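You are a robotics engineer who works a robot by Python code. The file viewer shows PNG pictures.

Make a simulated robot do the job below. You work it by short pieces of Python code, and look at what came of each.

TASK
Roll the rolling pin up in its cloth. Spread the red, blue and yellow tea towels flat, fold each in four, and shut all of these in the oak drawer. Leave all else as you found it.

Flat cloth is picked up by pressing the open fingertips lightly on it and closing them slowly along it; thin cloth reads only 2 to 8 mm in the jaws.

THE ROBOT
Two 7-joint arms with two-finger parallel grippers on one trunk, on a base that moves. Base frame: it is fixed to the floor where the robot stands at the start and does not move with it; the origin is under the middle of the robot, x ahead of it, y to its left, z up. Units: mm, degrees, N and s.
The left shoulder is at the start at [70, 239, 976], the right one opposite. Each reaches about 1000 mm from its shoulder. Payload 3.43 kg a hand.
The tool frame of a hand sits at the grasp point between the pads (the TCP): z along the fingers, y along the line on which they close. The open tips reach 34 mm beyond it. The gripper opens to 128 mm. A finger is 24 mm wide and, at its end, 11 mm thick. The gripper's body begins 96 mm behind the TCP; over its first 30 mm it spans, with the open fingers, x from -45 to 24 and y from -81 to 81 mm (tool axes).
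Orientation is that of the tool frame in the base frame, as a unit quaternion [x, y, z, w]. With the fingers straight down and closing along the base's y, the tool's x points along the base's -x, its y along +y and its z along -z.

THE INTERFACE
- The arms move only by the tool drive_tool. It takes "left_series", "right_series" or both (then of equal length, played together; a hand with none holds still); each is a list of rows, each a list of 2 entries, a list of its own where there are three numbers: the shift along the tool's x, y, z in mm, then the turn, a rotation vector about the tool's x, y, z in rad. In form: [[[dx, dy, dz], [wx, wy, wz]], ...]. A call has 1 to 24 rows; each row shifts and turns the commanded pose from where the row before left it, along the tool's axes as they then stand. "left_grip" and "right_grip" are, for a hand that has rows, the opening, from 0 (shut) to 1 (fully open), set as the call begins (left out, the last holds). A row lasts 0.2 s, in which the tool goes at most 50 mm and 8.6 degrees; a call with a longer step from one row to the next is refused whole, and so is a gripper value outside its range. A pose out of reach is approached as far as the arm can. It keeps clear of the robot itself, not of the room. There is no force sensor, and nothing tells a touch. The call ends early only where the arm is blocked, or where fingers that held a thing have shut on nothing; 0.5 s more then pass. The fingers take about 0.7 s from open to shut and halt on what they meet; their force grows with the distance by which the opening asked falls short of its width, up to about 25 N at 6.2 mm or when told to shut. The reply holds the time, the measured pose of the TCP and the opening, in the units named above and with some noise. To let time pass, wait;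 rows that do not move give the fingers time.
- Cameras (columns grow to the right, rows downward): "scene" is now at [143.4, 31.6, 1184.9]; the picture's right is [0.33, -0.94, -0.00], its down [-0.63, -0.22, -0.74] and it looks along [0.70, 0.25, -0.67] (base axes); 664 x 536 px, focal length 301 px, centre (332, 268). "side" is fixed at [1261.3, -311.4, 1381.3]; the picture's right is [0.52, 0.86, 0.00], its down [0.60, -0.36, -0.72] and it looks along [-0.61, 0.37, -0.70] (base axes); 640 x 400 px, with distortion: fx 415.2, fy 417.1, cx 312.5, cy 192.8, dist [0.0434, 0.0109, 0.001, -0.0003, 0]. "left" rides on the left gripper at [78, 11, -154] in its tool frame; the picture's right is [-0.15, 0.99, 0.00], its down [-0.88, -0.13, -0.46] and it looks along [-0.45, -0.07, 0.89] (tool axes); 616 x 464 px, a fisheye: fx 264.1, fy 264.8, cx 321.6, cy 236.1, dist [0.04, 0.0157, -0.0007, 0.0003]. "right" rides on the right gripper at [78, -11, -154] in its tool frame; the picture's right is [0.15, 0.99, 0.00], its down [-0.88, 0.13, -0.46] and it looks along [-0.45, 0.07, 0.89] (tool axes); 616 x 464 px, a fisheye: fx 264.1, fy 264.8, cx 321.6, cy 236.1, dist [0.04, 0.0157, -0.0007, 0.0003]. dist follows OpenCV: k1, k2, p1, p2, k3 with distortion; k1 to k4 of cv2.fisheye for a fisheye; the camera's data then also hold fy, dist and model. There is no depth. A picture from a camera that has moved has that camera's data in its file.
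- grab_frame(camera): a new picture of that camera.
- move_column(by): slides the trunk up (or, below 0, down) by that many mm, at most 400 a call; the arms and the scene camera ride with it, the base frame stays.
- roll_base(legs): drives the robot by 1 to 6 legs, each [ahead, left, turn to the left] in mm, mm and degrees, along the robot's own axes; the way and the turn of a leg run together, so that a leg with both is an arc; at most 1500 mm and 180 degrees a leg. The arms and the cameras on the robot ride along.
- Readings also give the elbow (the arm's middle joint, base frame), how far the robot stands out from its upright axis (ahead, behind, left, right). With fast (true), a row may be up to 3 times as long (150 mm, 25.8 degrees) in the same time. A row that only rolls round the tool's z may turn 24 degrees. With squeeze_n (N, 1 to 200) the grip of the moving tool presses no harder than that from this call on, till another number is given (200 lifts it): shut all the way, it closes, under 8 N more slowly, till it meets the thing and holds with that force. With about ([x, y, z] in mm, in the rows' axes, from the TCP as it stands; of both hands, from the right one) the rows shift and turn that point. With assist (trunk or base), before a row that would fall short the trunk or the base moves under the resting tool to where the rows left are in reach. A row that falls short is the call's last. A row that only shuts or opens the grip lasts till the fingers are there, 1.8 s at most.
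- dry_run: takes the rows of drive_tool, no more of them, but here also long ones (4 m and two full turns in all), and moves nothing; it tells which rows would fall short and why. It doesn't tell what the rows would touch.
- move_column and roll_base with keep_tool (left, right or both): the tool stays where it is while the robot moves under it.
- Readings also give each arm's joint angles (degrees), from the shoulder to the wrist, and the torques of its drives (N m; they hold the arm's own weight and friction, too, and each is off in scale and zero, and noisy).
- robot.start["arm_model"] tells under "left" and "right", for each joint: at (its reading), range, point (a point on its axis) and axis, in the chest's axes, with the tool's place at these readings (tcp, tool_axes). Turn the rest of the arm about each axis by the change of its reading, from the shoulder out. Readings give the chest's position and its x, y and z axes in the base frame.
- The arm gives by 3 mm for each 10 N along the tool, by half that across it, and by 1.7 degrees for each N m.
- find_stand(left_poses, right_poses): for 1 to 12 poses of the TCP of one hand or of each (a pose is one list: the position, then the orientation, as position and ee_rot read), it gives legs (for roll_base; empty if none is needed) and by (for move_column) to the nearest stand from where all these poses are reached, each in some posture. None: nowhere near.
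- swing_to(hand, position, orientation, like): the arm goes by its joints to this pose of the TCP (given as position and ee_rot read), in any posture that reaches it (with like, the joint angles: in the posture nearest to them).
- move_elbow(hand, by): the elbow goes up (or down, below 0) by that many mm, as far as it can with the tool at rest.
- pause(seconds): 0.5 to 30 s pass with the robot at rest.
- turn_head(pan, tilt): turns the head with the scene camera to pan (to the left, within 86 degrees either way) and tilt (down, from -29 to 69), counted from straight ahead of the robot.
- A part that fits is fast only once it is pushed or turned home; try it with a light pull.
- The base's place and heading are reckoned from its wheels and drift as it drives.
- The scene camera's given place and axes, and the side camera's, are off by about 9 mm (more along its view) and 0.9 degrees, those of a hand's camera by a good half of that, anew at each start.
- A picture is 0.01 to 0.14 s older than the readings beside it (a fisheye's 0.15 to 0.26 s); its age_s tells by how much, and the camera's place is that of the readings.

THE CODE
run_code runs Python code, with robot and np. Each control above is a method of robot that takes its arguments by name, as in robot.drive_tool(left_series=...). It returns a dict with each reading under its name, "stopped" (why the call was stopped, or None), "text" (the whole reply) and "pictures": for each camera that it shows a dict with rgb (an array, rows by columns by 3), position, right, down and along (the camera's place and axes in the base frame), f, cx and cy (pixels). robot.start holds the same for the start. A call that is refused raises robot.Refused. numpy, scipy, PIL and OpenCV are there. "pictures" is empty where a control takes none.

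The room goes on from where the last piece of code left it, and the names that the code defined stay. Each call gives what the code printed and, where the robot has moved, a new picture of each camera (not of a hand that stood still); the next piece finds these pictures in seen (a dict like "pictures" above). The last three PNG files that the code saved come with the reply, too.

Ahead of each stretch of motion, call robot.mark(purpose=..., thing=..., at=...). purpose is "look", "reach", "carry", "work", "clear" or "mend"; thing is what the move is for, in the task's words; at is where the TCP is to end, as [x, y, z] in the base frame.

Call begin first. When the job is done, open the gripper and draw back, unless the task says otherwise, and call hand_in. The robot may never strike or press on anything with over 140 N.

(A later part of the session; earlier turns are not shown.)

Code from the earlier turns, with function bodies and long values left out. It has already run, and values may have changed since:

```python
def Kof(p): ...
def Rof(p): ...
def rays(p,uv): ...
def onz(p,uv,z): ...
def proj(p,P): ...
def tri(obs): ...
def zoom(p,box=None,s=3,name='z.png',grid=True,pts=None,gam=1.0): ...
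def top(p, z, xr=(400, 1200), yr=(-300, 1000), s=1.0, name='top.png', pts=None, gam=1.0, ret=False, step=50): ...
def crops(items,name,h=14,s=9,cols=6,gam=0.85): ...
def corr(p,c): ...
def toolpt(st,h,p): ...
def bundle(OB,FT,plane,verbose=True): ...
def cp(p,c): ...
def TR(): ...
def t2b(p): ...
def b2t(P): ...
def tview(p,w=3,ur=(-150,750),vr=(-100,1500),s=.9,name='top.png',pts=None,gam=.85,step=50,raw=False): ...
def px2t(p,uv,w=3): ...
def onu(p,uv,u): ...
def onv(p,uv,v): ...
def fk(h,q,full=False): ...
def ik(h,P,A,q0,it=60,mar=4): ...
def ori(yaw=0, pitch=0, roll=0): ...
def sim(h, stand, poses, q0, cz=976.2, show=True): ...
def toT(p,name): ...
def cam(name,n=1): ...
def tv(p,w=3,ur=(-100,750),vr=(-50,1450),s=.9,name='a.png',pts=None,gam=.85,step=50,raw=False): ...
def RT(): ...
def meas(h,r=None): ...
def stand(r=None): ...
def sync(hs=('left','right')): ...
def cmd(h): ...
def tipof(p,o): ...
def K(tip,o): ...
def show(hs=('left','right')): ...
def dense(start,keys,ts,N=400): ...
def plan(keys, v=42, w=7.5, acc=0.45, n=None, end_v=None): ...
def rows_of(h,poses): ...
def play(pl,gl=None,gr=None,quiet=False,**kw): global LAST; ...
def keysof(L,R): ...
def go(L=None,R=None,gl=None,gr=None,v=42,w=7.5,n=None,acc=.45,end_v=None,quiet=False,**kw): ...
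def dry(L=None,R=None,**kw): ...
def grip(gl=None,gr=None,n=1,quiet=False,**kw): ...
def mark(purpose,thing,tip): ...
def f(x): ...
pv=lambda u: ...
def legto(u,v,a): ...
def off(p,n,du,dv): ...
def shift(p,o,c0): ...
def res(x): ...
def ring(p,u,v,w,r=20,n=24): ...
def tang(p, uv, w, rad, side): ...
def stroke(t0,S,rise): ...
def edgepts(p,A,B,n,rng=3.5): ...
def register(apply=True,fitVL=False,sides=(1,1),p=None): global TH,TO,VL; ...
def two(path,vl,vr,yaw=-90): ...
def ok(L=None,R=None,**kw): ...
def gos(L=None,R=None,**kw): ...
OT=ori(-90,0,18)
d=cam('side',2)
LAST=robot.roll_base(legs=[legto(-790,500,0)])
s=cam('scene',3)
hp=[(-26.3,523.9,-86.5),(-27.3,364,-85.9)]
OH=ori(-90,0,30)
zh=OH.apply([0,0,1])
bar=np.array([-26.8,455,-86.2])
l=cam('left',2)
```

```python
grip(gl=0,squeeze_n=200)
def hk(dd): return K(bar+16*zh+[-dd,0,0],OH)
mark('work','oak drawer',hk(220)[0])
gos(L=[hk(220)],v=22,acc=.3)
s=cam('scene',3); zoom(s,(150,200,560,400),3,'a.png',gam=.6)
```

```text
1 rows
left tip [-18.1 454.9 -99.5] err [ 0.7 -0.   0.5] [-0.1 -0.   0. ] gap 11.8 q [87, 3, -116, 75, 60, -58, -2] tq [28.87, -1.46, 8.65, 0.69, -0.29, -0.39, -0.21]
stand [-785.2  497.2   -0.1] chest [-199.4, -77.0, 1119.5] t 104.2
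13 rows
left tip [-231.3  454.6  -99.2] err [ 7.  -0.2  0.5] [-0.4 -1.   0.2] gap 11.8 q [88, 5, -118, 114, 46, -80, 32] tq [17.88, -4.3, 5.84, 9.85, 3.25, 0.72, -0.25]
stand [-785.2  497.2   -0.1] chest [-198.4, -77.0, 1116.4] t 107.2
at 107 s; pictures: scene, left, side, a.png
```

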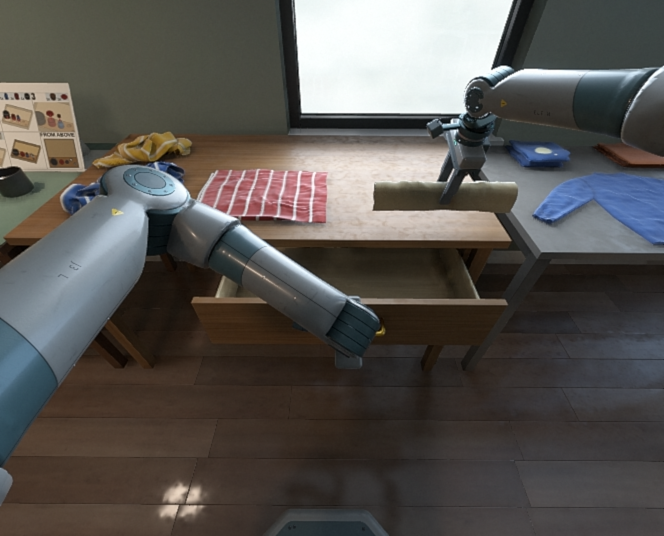

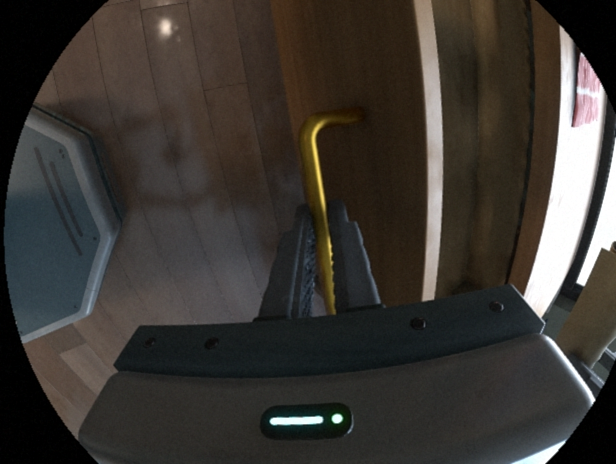

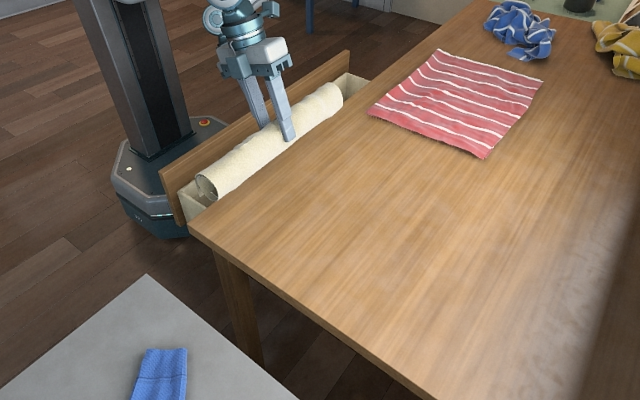

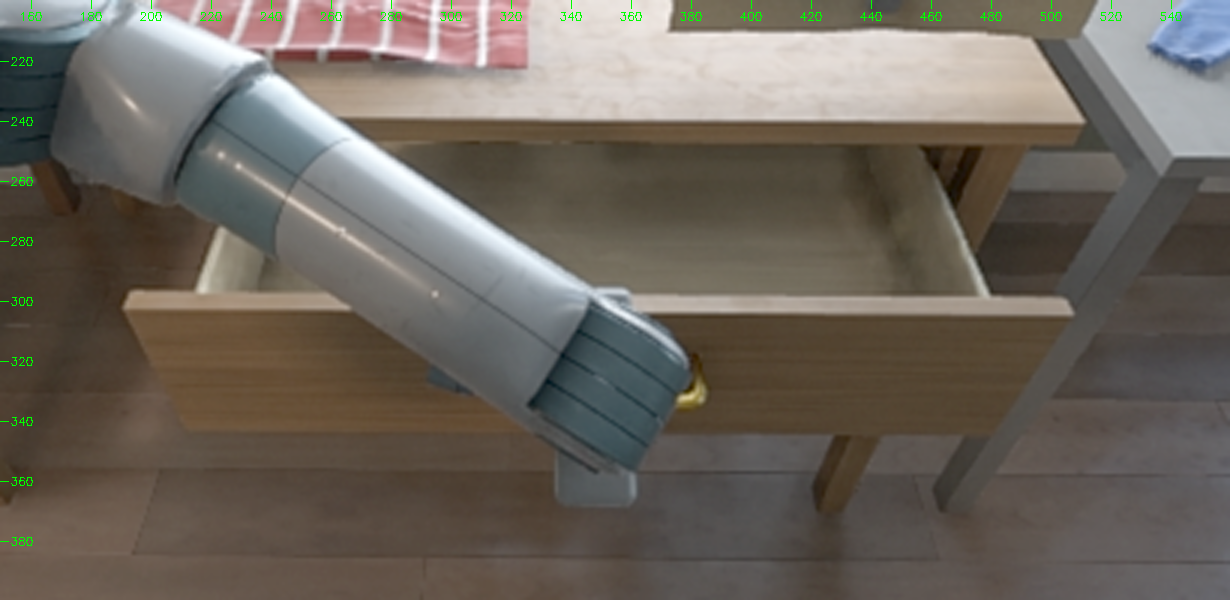

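```python
gos(L=[hk(227)],v=4)
```

```text
3 rows
left tip [-238.4  454.7  -99.1] err [ 6.9 -0.2  0.6] [-0.3 -0.9  0.2] gap 11.8 q [87, 5, -118, 115, 45, -80, 33] tq [17.63, -4.4, 6.4, 9.8, 3.1, 0.83, -0.1]
stand [-785.2  497.2   -0.1] chest [-198.4, -76.9, 1116.4] t 108.2
at 108 s; pictures: scene, left, side
```

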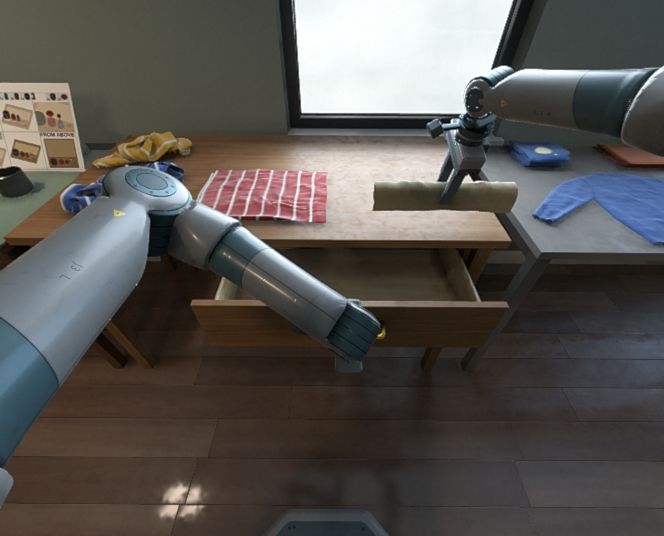

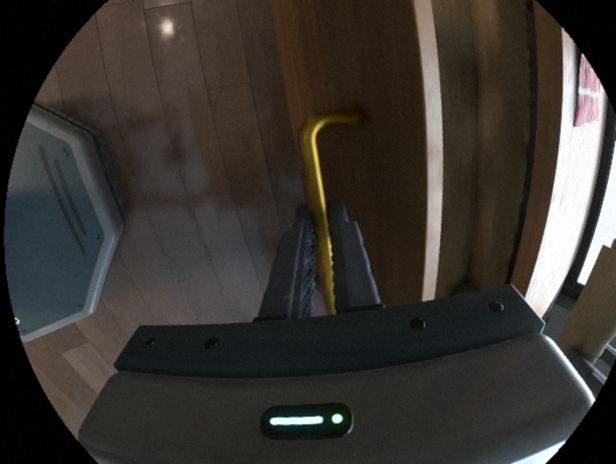

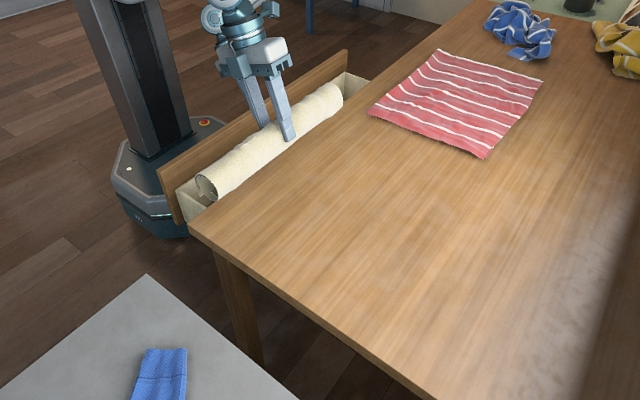

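```python
s=cam('scene',4); d=cam('side',3); l=cam('left',3); r_=cam('right',3)
zoom(s,(400,230,520,350),9,'a.png',gam=.55); zoom(s,(180,230,300,350),9,'b.png',gam=.55); zoom(r_,(0,0,330,300),4,'c.png',gam=.6)
def onU(p,uv,u):
    dd=rays(p,uv); o=p['position']; return o+dd*((u-o[0])/dd[:,0])[:,None]
def onV(p,uv,v):
    dd=rays(p,uv); o=p['position']; return o+dd*((v-o[1])/dd[:,1])[:,None]
```

```text
at 108 s; pictures: a.png, b.png, c.png
```

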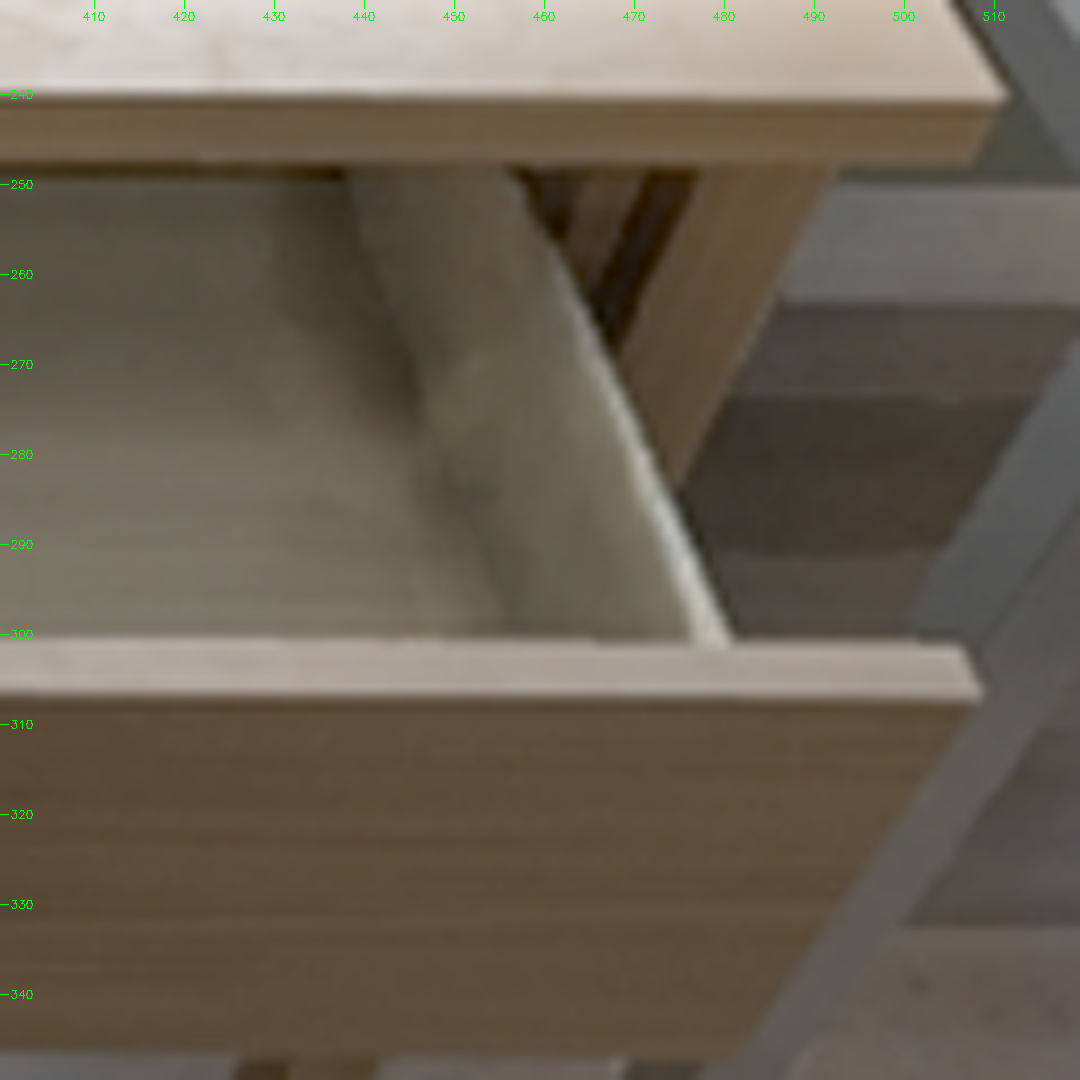

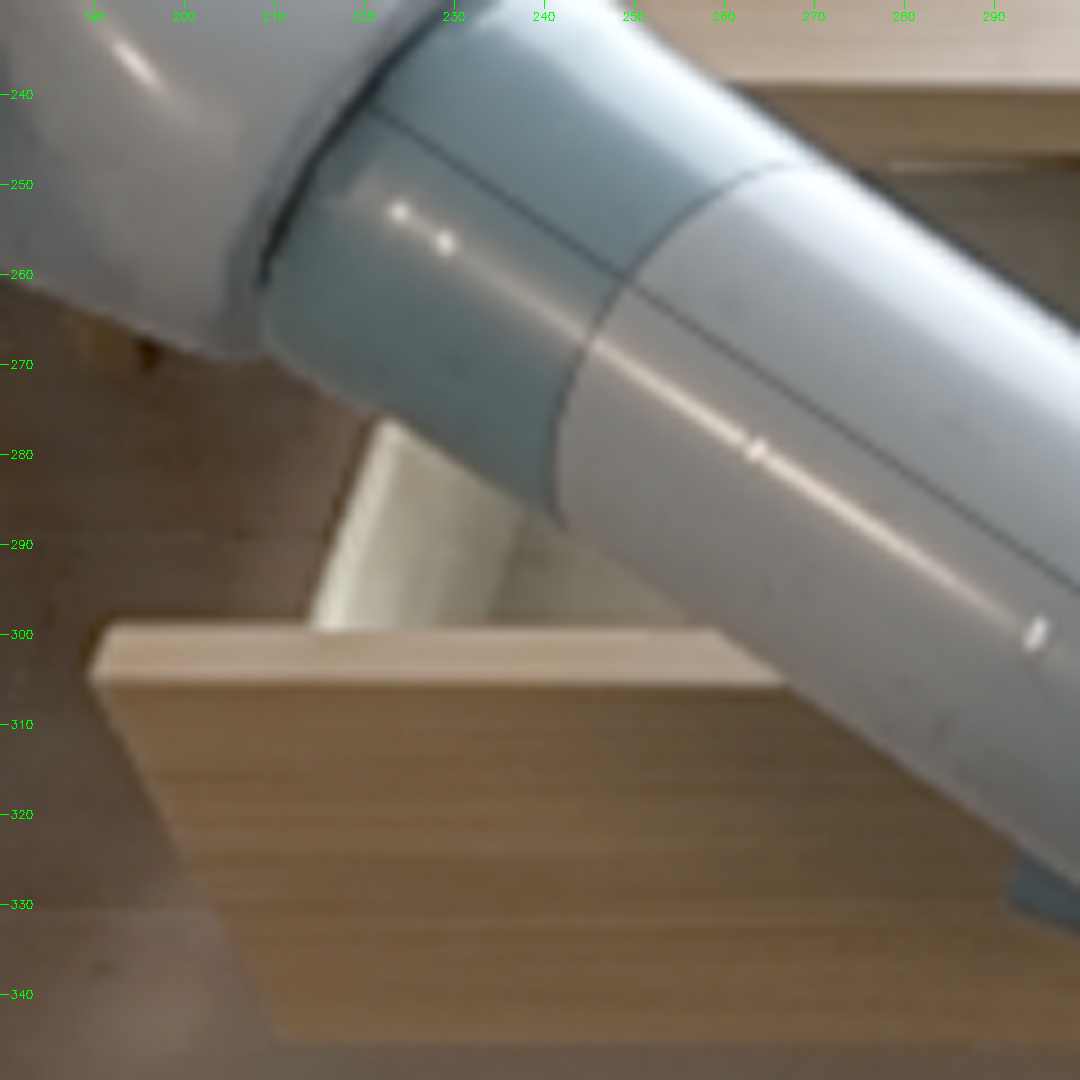

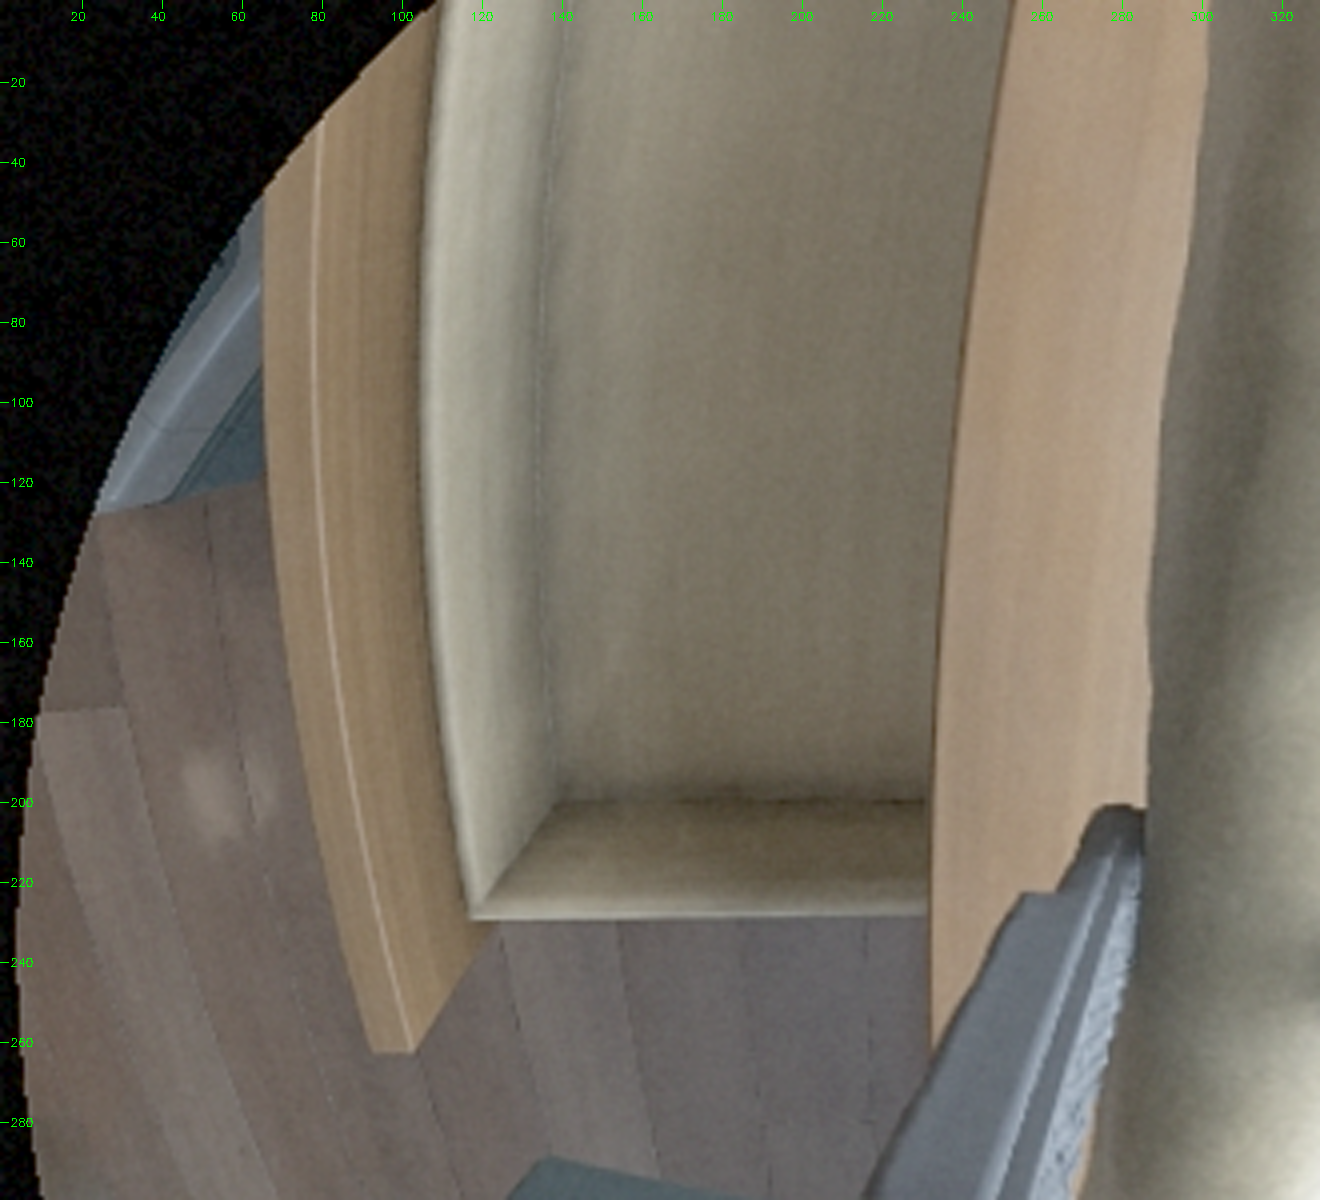

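```python
def line_int(p1,uv1,p2,uv2):
    # intersection of two planes that contain the u direction: returns (v,w)
    A=[];b=[]
    for p,uv in((p1,uv1),(p2,uv2)):
        dd=rays(p,[uv])[0]; n=np.array([-dd[2],dd[1]]); A.append(n); b.append(n@p['position'][1:])
    return np.linalg.solve(A,b)
print('front top right outer',tri([(s,(508.7,307)),(r_,(92,262.5))]))
print('front top right inner',tri([(s,(506.3,301.3)),(r_,(103,262.5))]))
rim=line_int(s,(481,301),r_,(170,229)); fl=line_int(s,(457,300),r_,(185,199.7)); print('rim outer',rim,'floor right',fl)
print('floor corner',onz(r_,[(139,200),(134,120)],fl[1]),'rim corner',onz(r_,[(117,229)],rim[1]))
print('left floor',onz(s,[(233.5,299),(237.5,287)],fl[1]),'left rim',onz(s,[(214,299)],rim[1]),'front left',onz(s,[(189.7,305)],-33))
print('back?',onz(s,[(400,249.3),(438,249.3)],fl[1]))
```

```text
front top right outer (array([-200.4,   78. ,  -31.8]), array([0.1, 0.1]))
front top right inner (array([-183.5,   77. ,  -32.3]), array([0.3, 0.3]))
rim outer [ 93.5 -99.2] floor right [ 106.7 -191.8]
floor corner [[-170.1  106.9 -191.8]
 [-169.9  249.1 -191.8]] rim corner [[-181.5   94.7  -99.2]]
left floor [[ -52.7  784.4 -191.8]
 [  -4.2  783.4 -191.8]] left rim [[-128.4  796.6  -99.2]] front left [[-200.4  814.2  -33. ]]
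back? [[ 180.6  244.  -191.8]
 [ 182.   107.9 -191.8]]
at 108 s; pictures: none, as the robot has not moved
```

```python
mark('work','oak drawer',hk(320)[0])
for dd in (250,267,284,301,318):
    gos(L=[hk(dd)],v=14,acc=.8,quiet=True)
    e=meas('left')[0]-cmd('left')[0]; print(dd,e,LAST['left_finger_gap'],LAST['left_joint torques'])
    if e[0]>9.5 or LAST['left_finger_gap']>13: break
show(('left',))
```

```text
250 [ 7.3 -0.2  0.6] 11.8 [17.17, -4.86, 6.21, 10.76, 3.09, 0.76, -0.15]
267 [ 6.3 -0.3  0.6] 11.8 [16.47, -4.41, 6.14, 10.63, 3.11, 1.05, -0.18]
284 [ 6.4 -0.3  0.6] 11.8 [16.96, -4.92, 5.95, 10.61, 3.09, 1.29, -0.12]
301 [ 6.9 -0.3  0.6] 11.8 [16.15, -5.26, 5.55, 10.43, 2.95, 1.28, -0.17]
318 [ 6.5 -0.3  0.6] 11.8 [14.28, -5.72, 4.81, 10.48, 3.16, 1.74, -0.16]
left tip [-329.8  454.6  -99.1] err [ 6.5 -0.3  0.6] [-0.3 -1.   0.2] gap 11.8 q [84, 0, -119, 126, 44, -92, 45] tq [14.28, -5.72, 4.81, 10.48, 3.16, 1.74, -0.16]
stand [-785.2  497.2   -0.1] chest [-198.8, -77.1, 1116.2] t 112.6
at 113 s; pictures: scene, left, side
```

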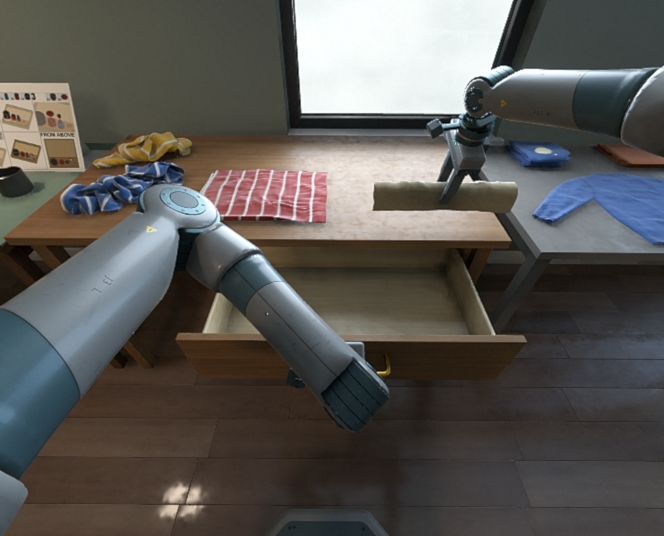

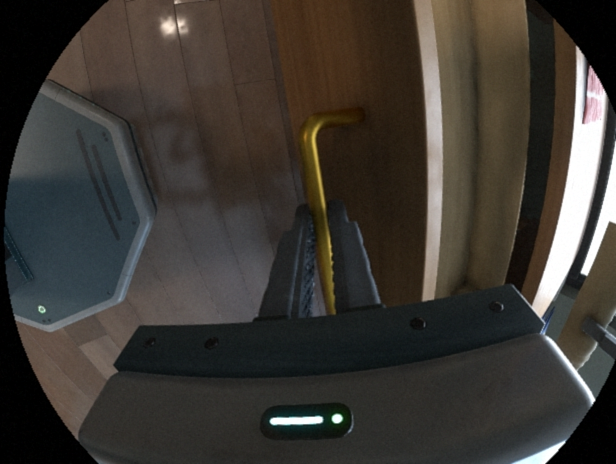

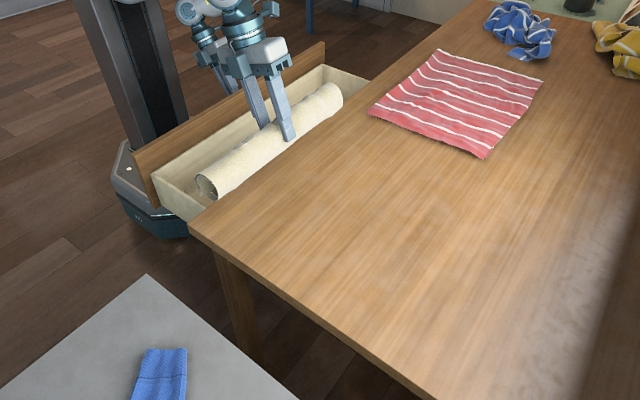

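```python
for dd in (331,344):
    gos(L=[hk(dd)],v=14,acc=.8,quiet=True)
    e=meas('left')[0]-cmd('left')[0]; print(dd,e,LAST['left_finger_gap'],LAST['left_joint torques'])
    if e[0]>9.5 or LAST['left_finger_gap']>13: break
show(('left',))
```

```text
331 [ 7.1 -0.4  0.6] 11.8 [13.9, -6.08, 5.11, 10.87, 3.13, 1.88, -0.13]
344 [ 6.6 -0.4  0.6] 11.8 [13.71, -6.35, 4.94, 10.62, 3.17, 1.97, -0.05]
left tip [-355.6  454.5  -99.1] err [ 6.6 -0.4  0.6] [-0.2 -1.1  0.2] gap 11.8 q [83, -1, -119, 129, 43, -96, 48] tq [13.71, -6.35, 4.94, 10.62, 3.17, 1.97, -0.05]
stand [-785.2  497.2   -0.1] chest [-198.8, -77.2, 1116.2] t 114.3
at 114 s; pictures: scene, left, side
```

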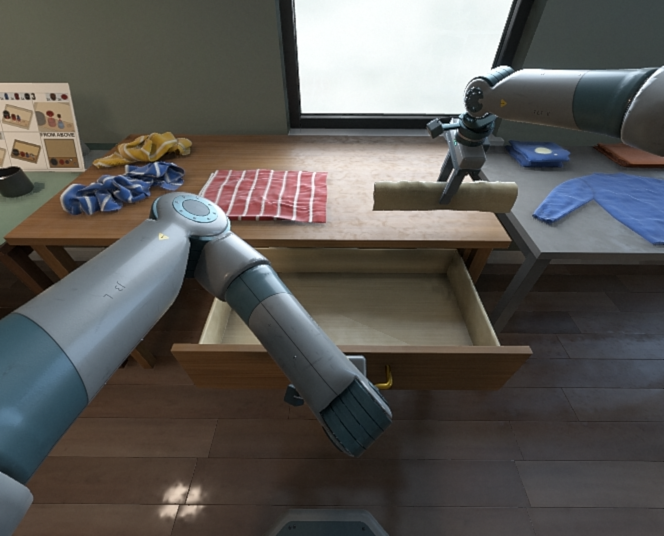

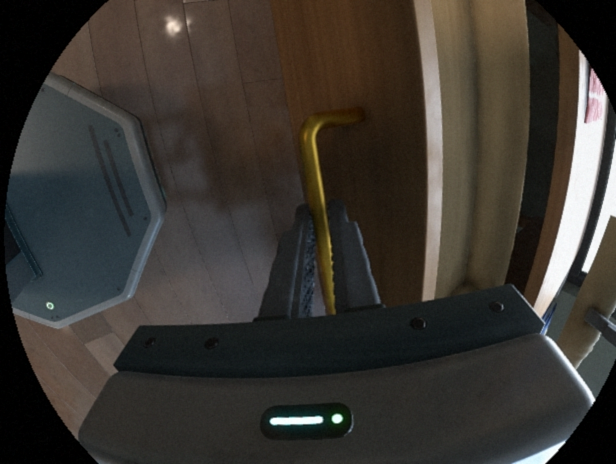

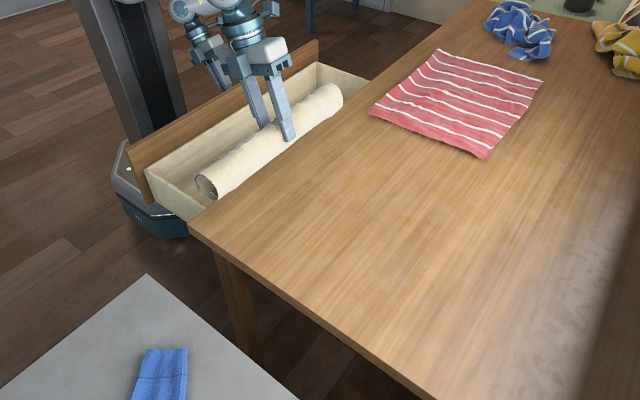

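```python
mark('clear','oak drawer',(-330,620,110))
grip(gl=40,quiet=True)
b2=bar+[-337,0,0]
mark('carry','rolled-up rolling pin',(-40,310,-138))
O25=ori(-90,0,26)
Lk=[K(b2-35*zh,OH),K((-360,540,40),ori(-90,0,20)),K((-300,640,85),ori(-90,0,8)),K((-275,680,90),ori(-90,0,3)),K((-270,690,90),ori(-90,0,0))]
Rk=[K((20,225,103),ori(-90,0,19)),K((-62,295,45),ori(-90,0,22)),K((-56,310,-65),O25),K((-23,310,-128),O25),K((-30,310,-160),O25)]
gos(L=Lk,R=Rk,v=30,end_v=.2)
s=cam('scene',3); zoom(s,(300,200,540,350),5,'a.png',gam=.6)
```

```text
17 rows
left tip [-270.1  690.    89.2] err [-0.   0.  -0.8] [-0.1  0.1 -0.2] gap 39.8 q [102, 43, -98, 120, 98, -85, -15] tq [23.69, -2.73, 10.09, -0.14, -0.02, -0.08, 0.08]
right tip [ -30.3  309.8 -160.5] err [-0.3 -0.1 -0.5] [-0.2  0.   0.1] gap 47.3 q [87, 26, -125, 85, -122, 45, -9] tq [31.79, 0.9, 10.26, -1.64, -0.84, 0.17, -0.02]
stand [-785.2  497.2   -0.1] chest [-201.0, -75.8, 1116.2] t 120.1
at 120 s; pictures: scene, right, left, side, a.png
```

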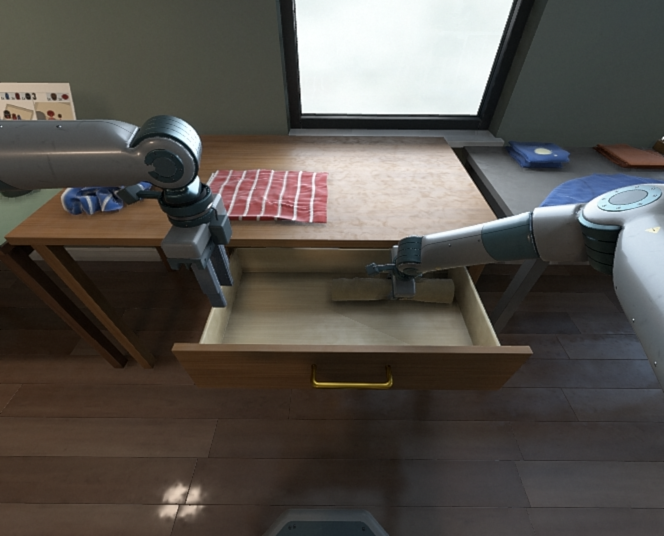

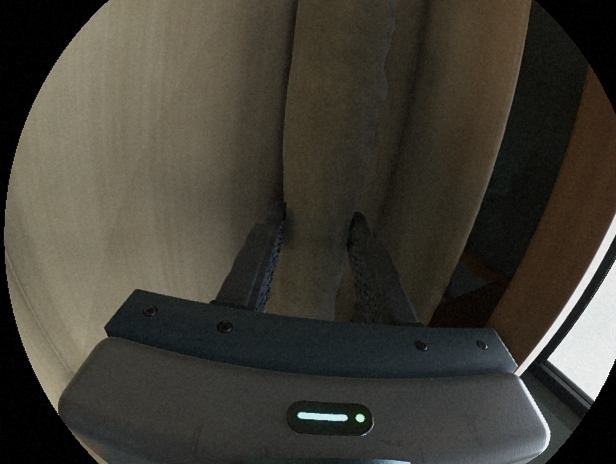

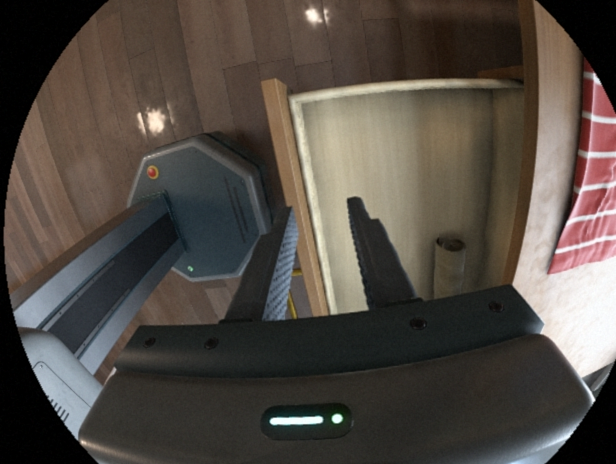

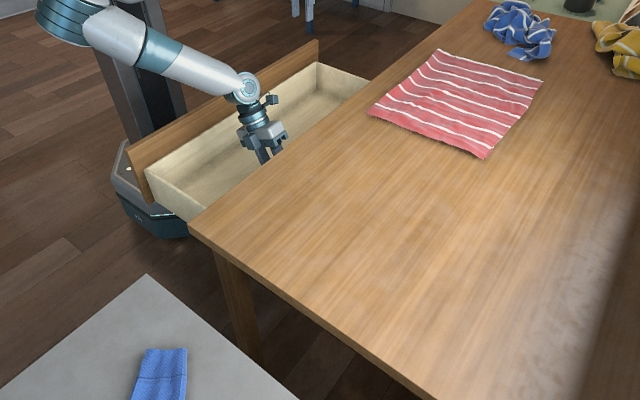

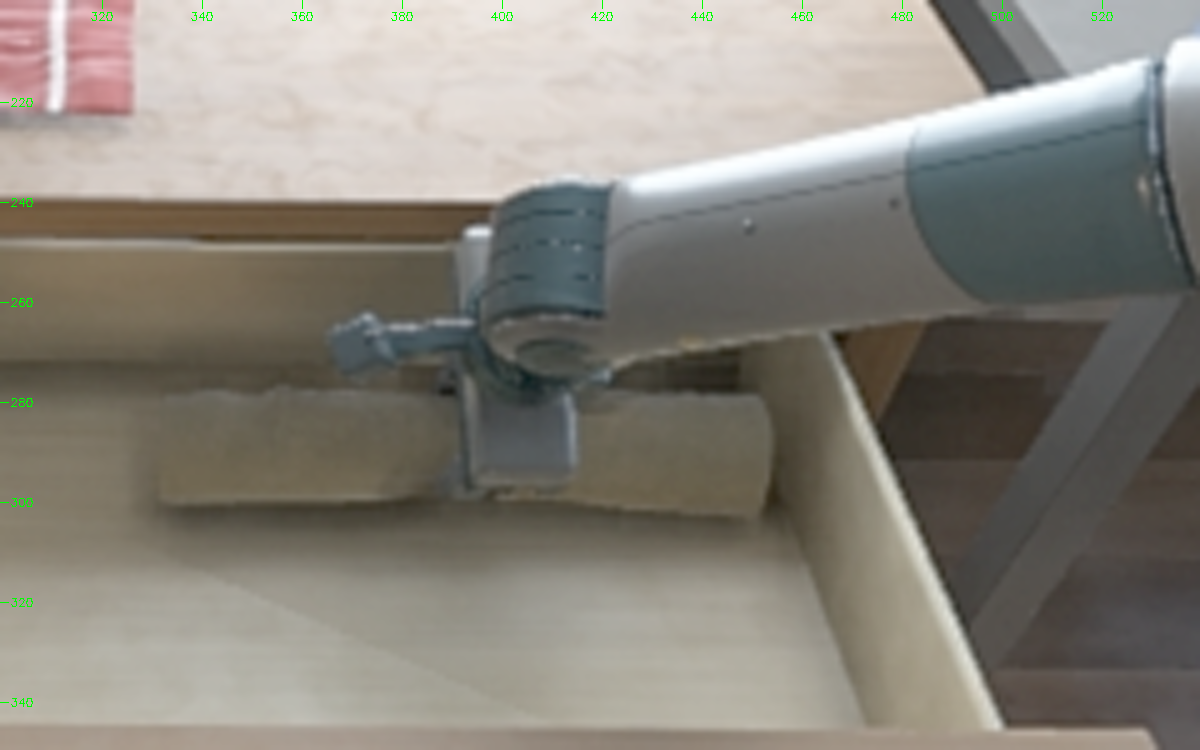

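```python
gos(R=[K((-34,310,-170.5),O25)],v=5)
l=cam('left',3); zoom(l,(400,200,500,310),9,'a.png',gam=.55)
```

```text
4 rows
right tip [ -34.1  310.2 -170.9] err [-0.1  0.3 -0.4] [-0.2  0.   0.1] gap 47.3 q [86, 26, -124, 85, -124, 45, -8] tq [31.2, 1.11, 10.29, -1.43, -0.94, 0.19, 0.09]
stand [-785.2  497.2   -0.1] chest [-201.0, -75.8, 1116.2] t 121.3
at 121 s; pictures: scene, right, side, a.png
```

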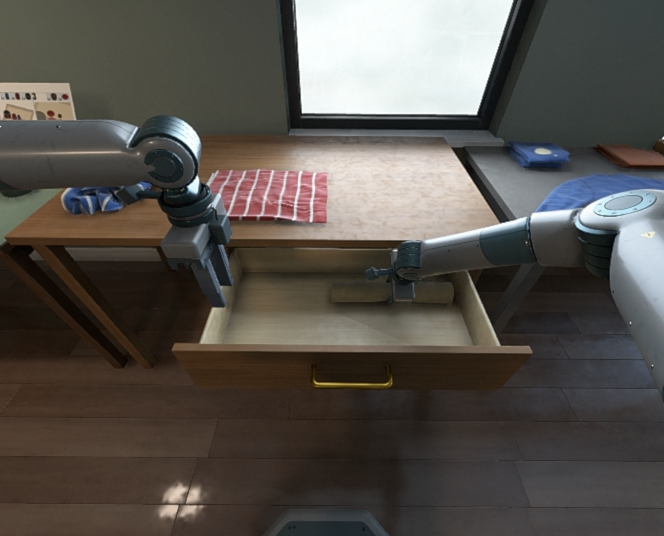

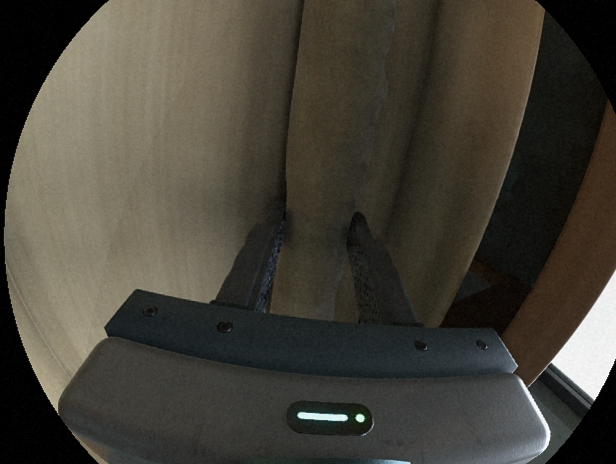

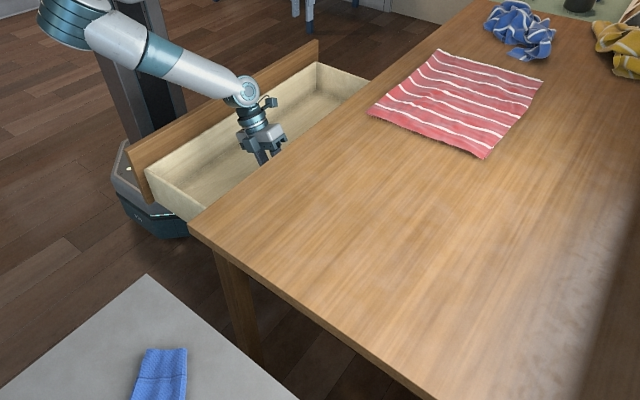

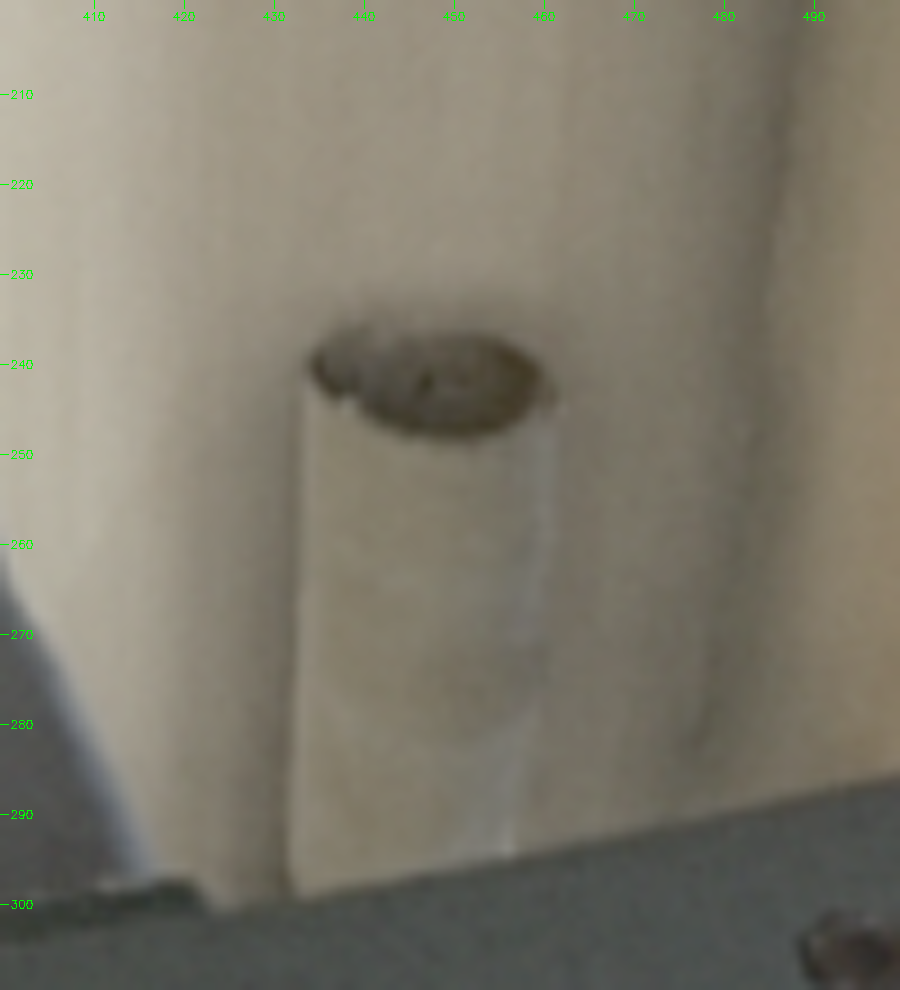

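```python
gos(R=[K((-33,310,-173.7),O25)],v=3)
```

```text
3 rows
right tip [ -33.3  310.5 -173.3] err [-0.2  0.6  0.4] [-0.2  0.   0.1] gap 47.3 q [86, 26, -124, 85, -124, 45, -8] tq [30.98, 0.78, 9.95, -1.51, -0.93, 0.24, 0.03]
stand [-785.2  497.2   -0.1] chest [-201.0, -75.7, 1116.2] t 122.1
at 122 s; pictures: scene, side
```

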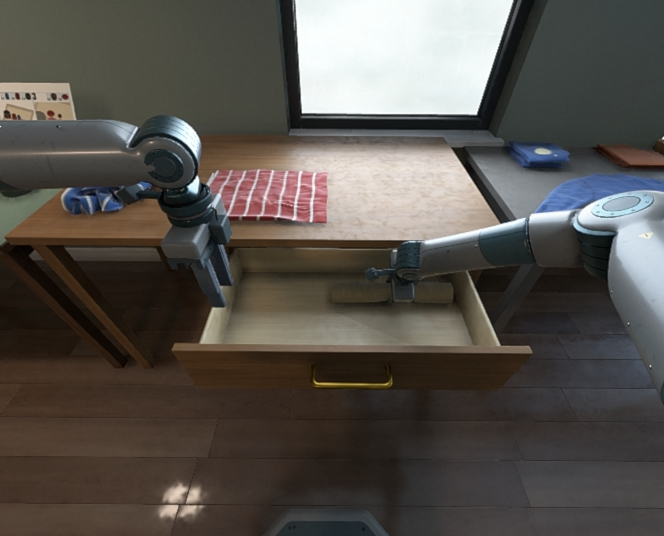

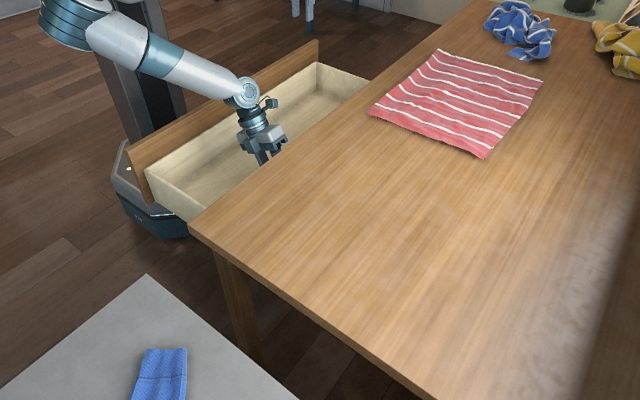

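```python
mark('clear','rolled-up rolling pin',(-160,330,125))
z25=O25.apply([0,0,1]); t0=np.array([-33,310,-173.7])
play({'right':[K(t0-1*z25,O25),K(t0-3*z25,O25)]},gr=63,quiet=True)
Lk=[K((-268,691,90),ori(-92)),K((-235,697,90),ori(-110)),K((-140,703,90),ori(-150,-8)),K((-70,706,90),ori(-180,-14))]
Rk=[K(t0-45*z25,O25),K((-100,320,-20),ori(-100,0,16)),K((-180,370,75),ori(-145,0,4)),K((-200,420,90),ori(-180,0,0))]
gos(L=Lk,R=Rk,gl=64)
s=cam('scene',3); zoom(s,(300,200,540,350),5,'a.png',gam=.6)
qL=LAST['left_joint angles']; qR=LAST['right_joint angles']; cz=LAST['chest position'][2]
for stn in [(-540,490,0)]:
    sim('left',stn,[K((335,709,3),ori(-180,-14)),K((300,690,230),ori(-180,-14)),K((150,560,230),ori(-135,-14)),K((-50,392,10),ori(-90,-14)),K((-240,392,-155),ori(-90,-14))],qL,cz)
    sim('right',stn,[K((102,706,3),ori(-180,0)),K((67,690,230),ori(-180,0)),K((-15,395,230),ori(-135,0)),K((-50,158,10),ori(-90,0)),K((-240,158,-155),ori(-90,0))],qR,cz)
```

```text
17 rows
left tip [-70.2 706.1  89.4] err [-0.3  0.1 -0.7] [ 0.  -0.2 -0.2] gap 63.8 q [98, 36, -97, 93, 85, -79, -123] tq [28.36, -1.71, 10.54, 0.36, -0.21, 0.17, 0.15]
right tip [-200.2  420.4   89.7] err [-0.1  0.5 -0.3] [-0.2  0.2  0. ] gap 63.3 q [112, 23, -114, 102, -73, 72, 73] tq [27.32, 0.66, 9.81, -2.46, -0.25, 0.39, -0.01]
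stand [-785.2  497.2   -0.1] chest [-201.4, -75.5, 1115.8] t 127.4
left [327. 709.  36.] [  87.   16.  -95.   40.   86.  -72. -155.] 0.1 0.0 elbow [-50. 816. 296.]
left [292. 690. 263.] [ 104.   18.  -91.   48.   91.  -90. -150.] 0.2 0.0 elbow [-65. 830. 420.]
left [144. 554. 263.] [109.  14. -94.  78.  95. -99. -72.] 0.0 0.0 elbow [-70. 802. 456.]
left [-50. 384.  43.] [  96.   -6. -104.   92.   97.  -89.    6.] 0.1 0.0 elbow [-49. 654. 356.]
left [-240.  384. -122.] [  79.  -14. -117.  108.   80.  -82.   36.] 0.1 0.0 elbow [-72. 594. 228.]
right [102. 706.  37.] [  90.  -19. -100.   45.  -83.   83.   64.] 0.2 0.0 elbow [-75. 420. 312.]
right [ 67. 690. 264.] [109. -15. -91.  52. -72.  97.  68.] 0.1 0.0 elbow [-86. 393. 450.]
right [-15. 395. 264.] [110.  29. -88. 107. -69.  96.  35.] 0.0 0.0 elbow [-104.   72.  455.]
right [-50. 158.  44.] [ 91.  63. -98. 123. -93.  84. -30.] 0.0 0.0 elbow [-245. -116.  318.]
right [-240.  158. -121.] [  40.   72.  -80.  140. -129.   79.  -17.] 17.4 2.4 elbow [-362. -147.  197.]
at 127 s; pictures: scene, right, left, side, a.png
```

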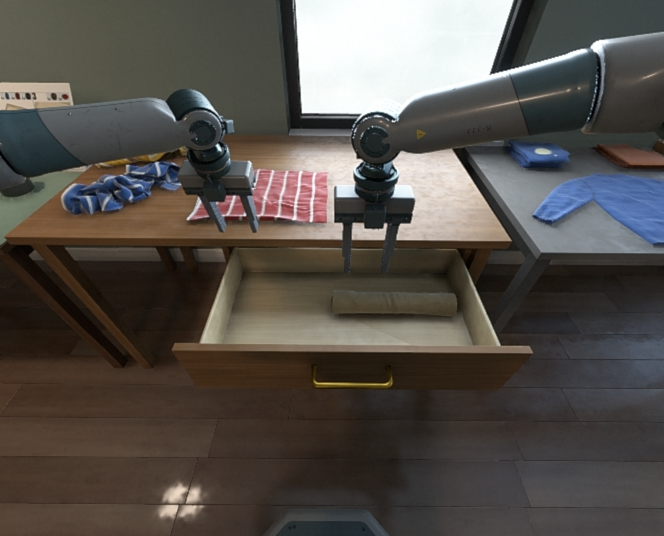

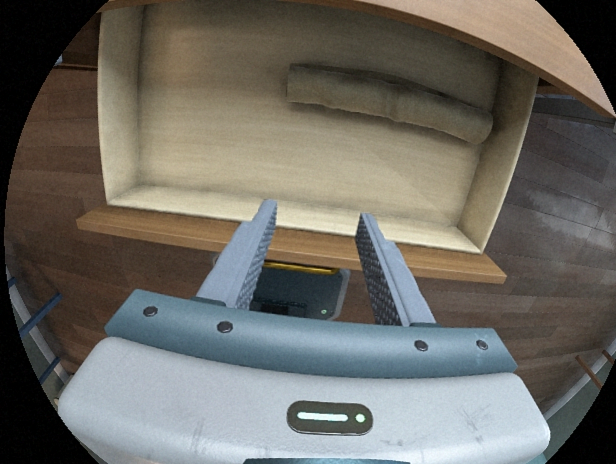

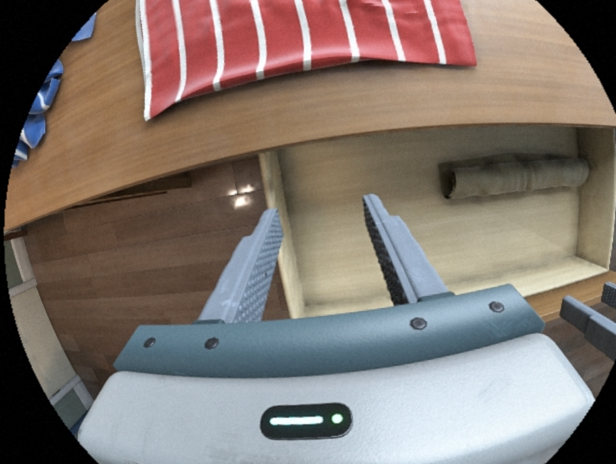

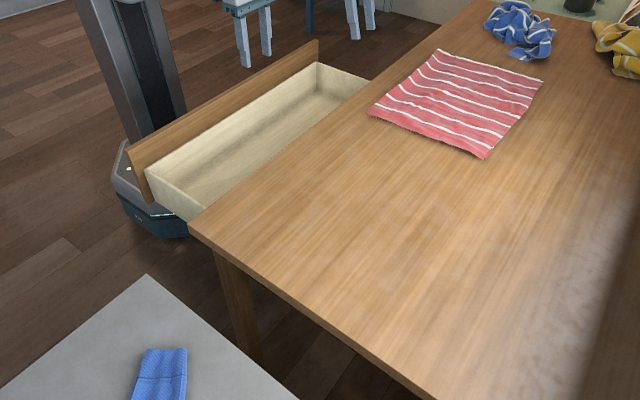

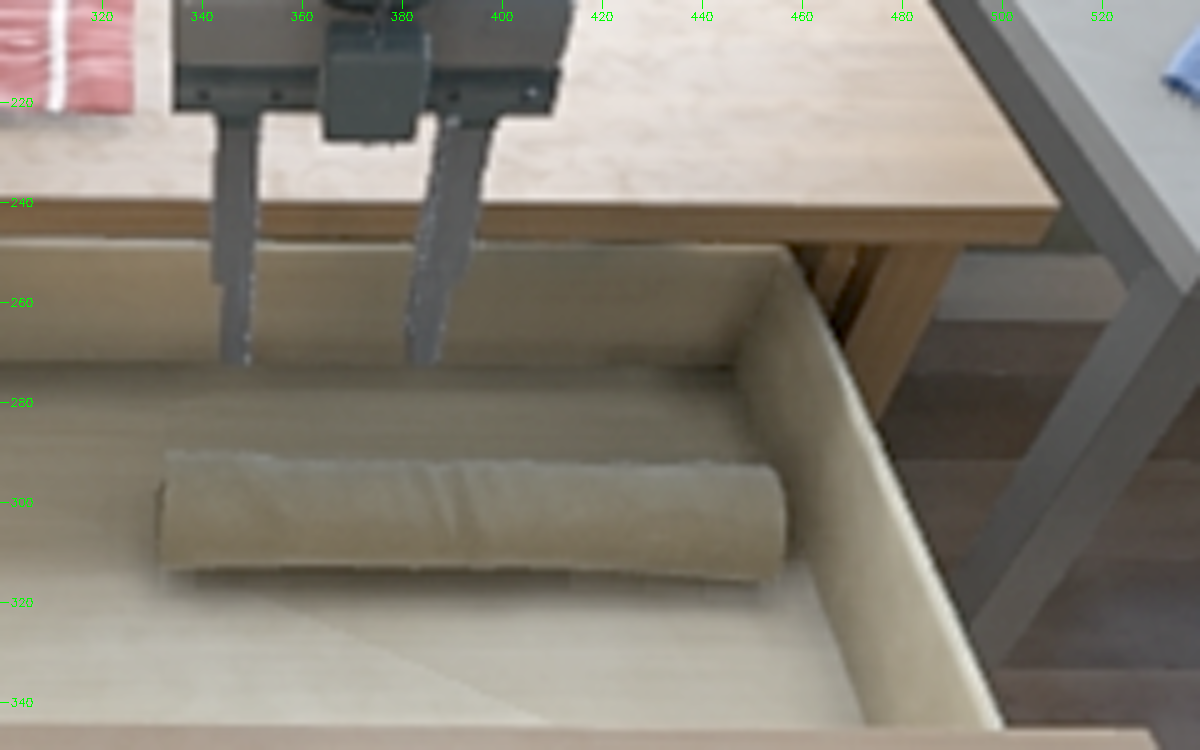

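```python
r_=cam('right',4); l=cam('left',4)
zoom(r_,(270,30,520,170),5,'a.png',gam=.5); zoom(l,(420,130,610,220),7,'b.png',gam=.45)
tv(r_,-165,ur=(-320,80),vr=(60,830),s=1.7,name='c.png',gam=.55)
print([(tang(s,(x,y0),-165,27,1),tang(s,(x,y1),-165,27,-1)) for x,y0,y1 in[(345,313,290.3),(395,313,291.5),(445,315.5,292.3)]])
```

```text
[(np.float64(-88.71108080415286), np.float64(-73.95329540201953)), (np.float64(-87.18147744440375), np.float64(-76.94138347622504)), (np.float64(-94.49229719428968), np.float64(-78.37933786463032))]
at 127 s; pictures: a.png, b.png, c.png
```

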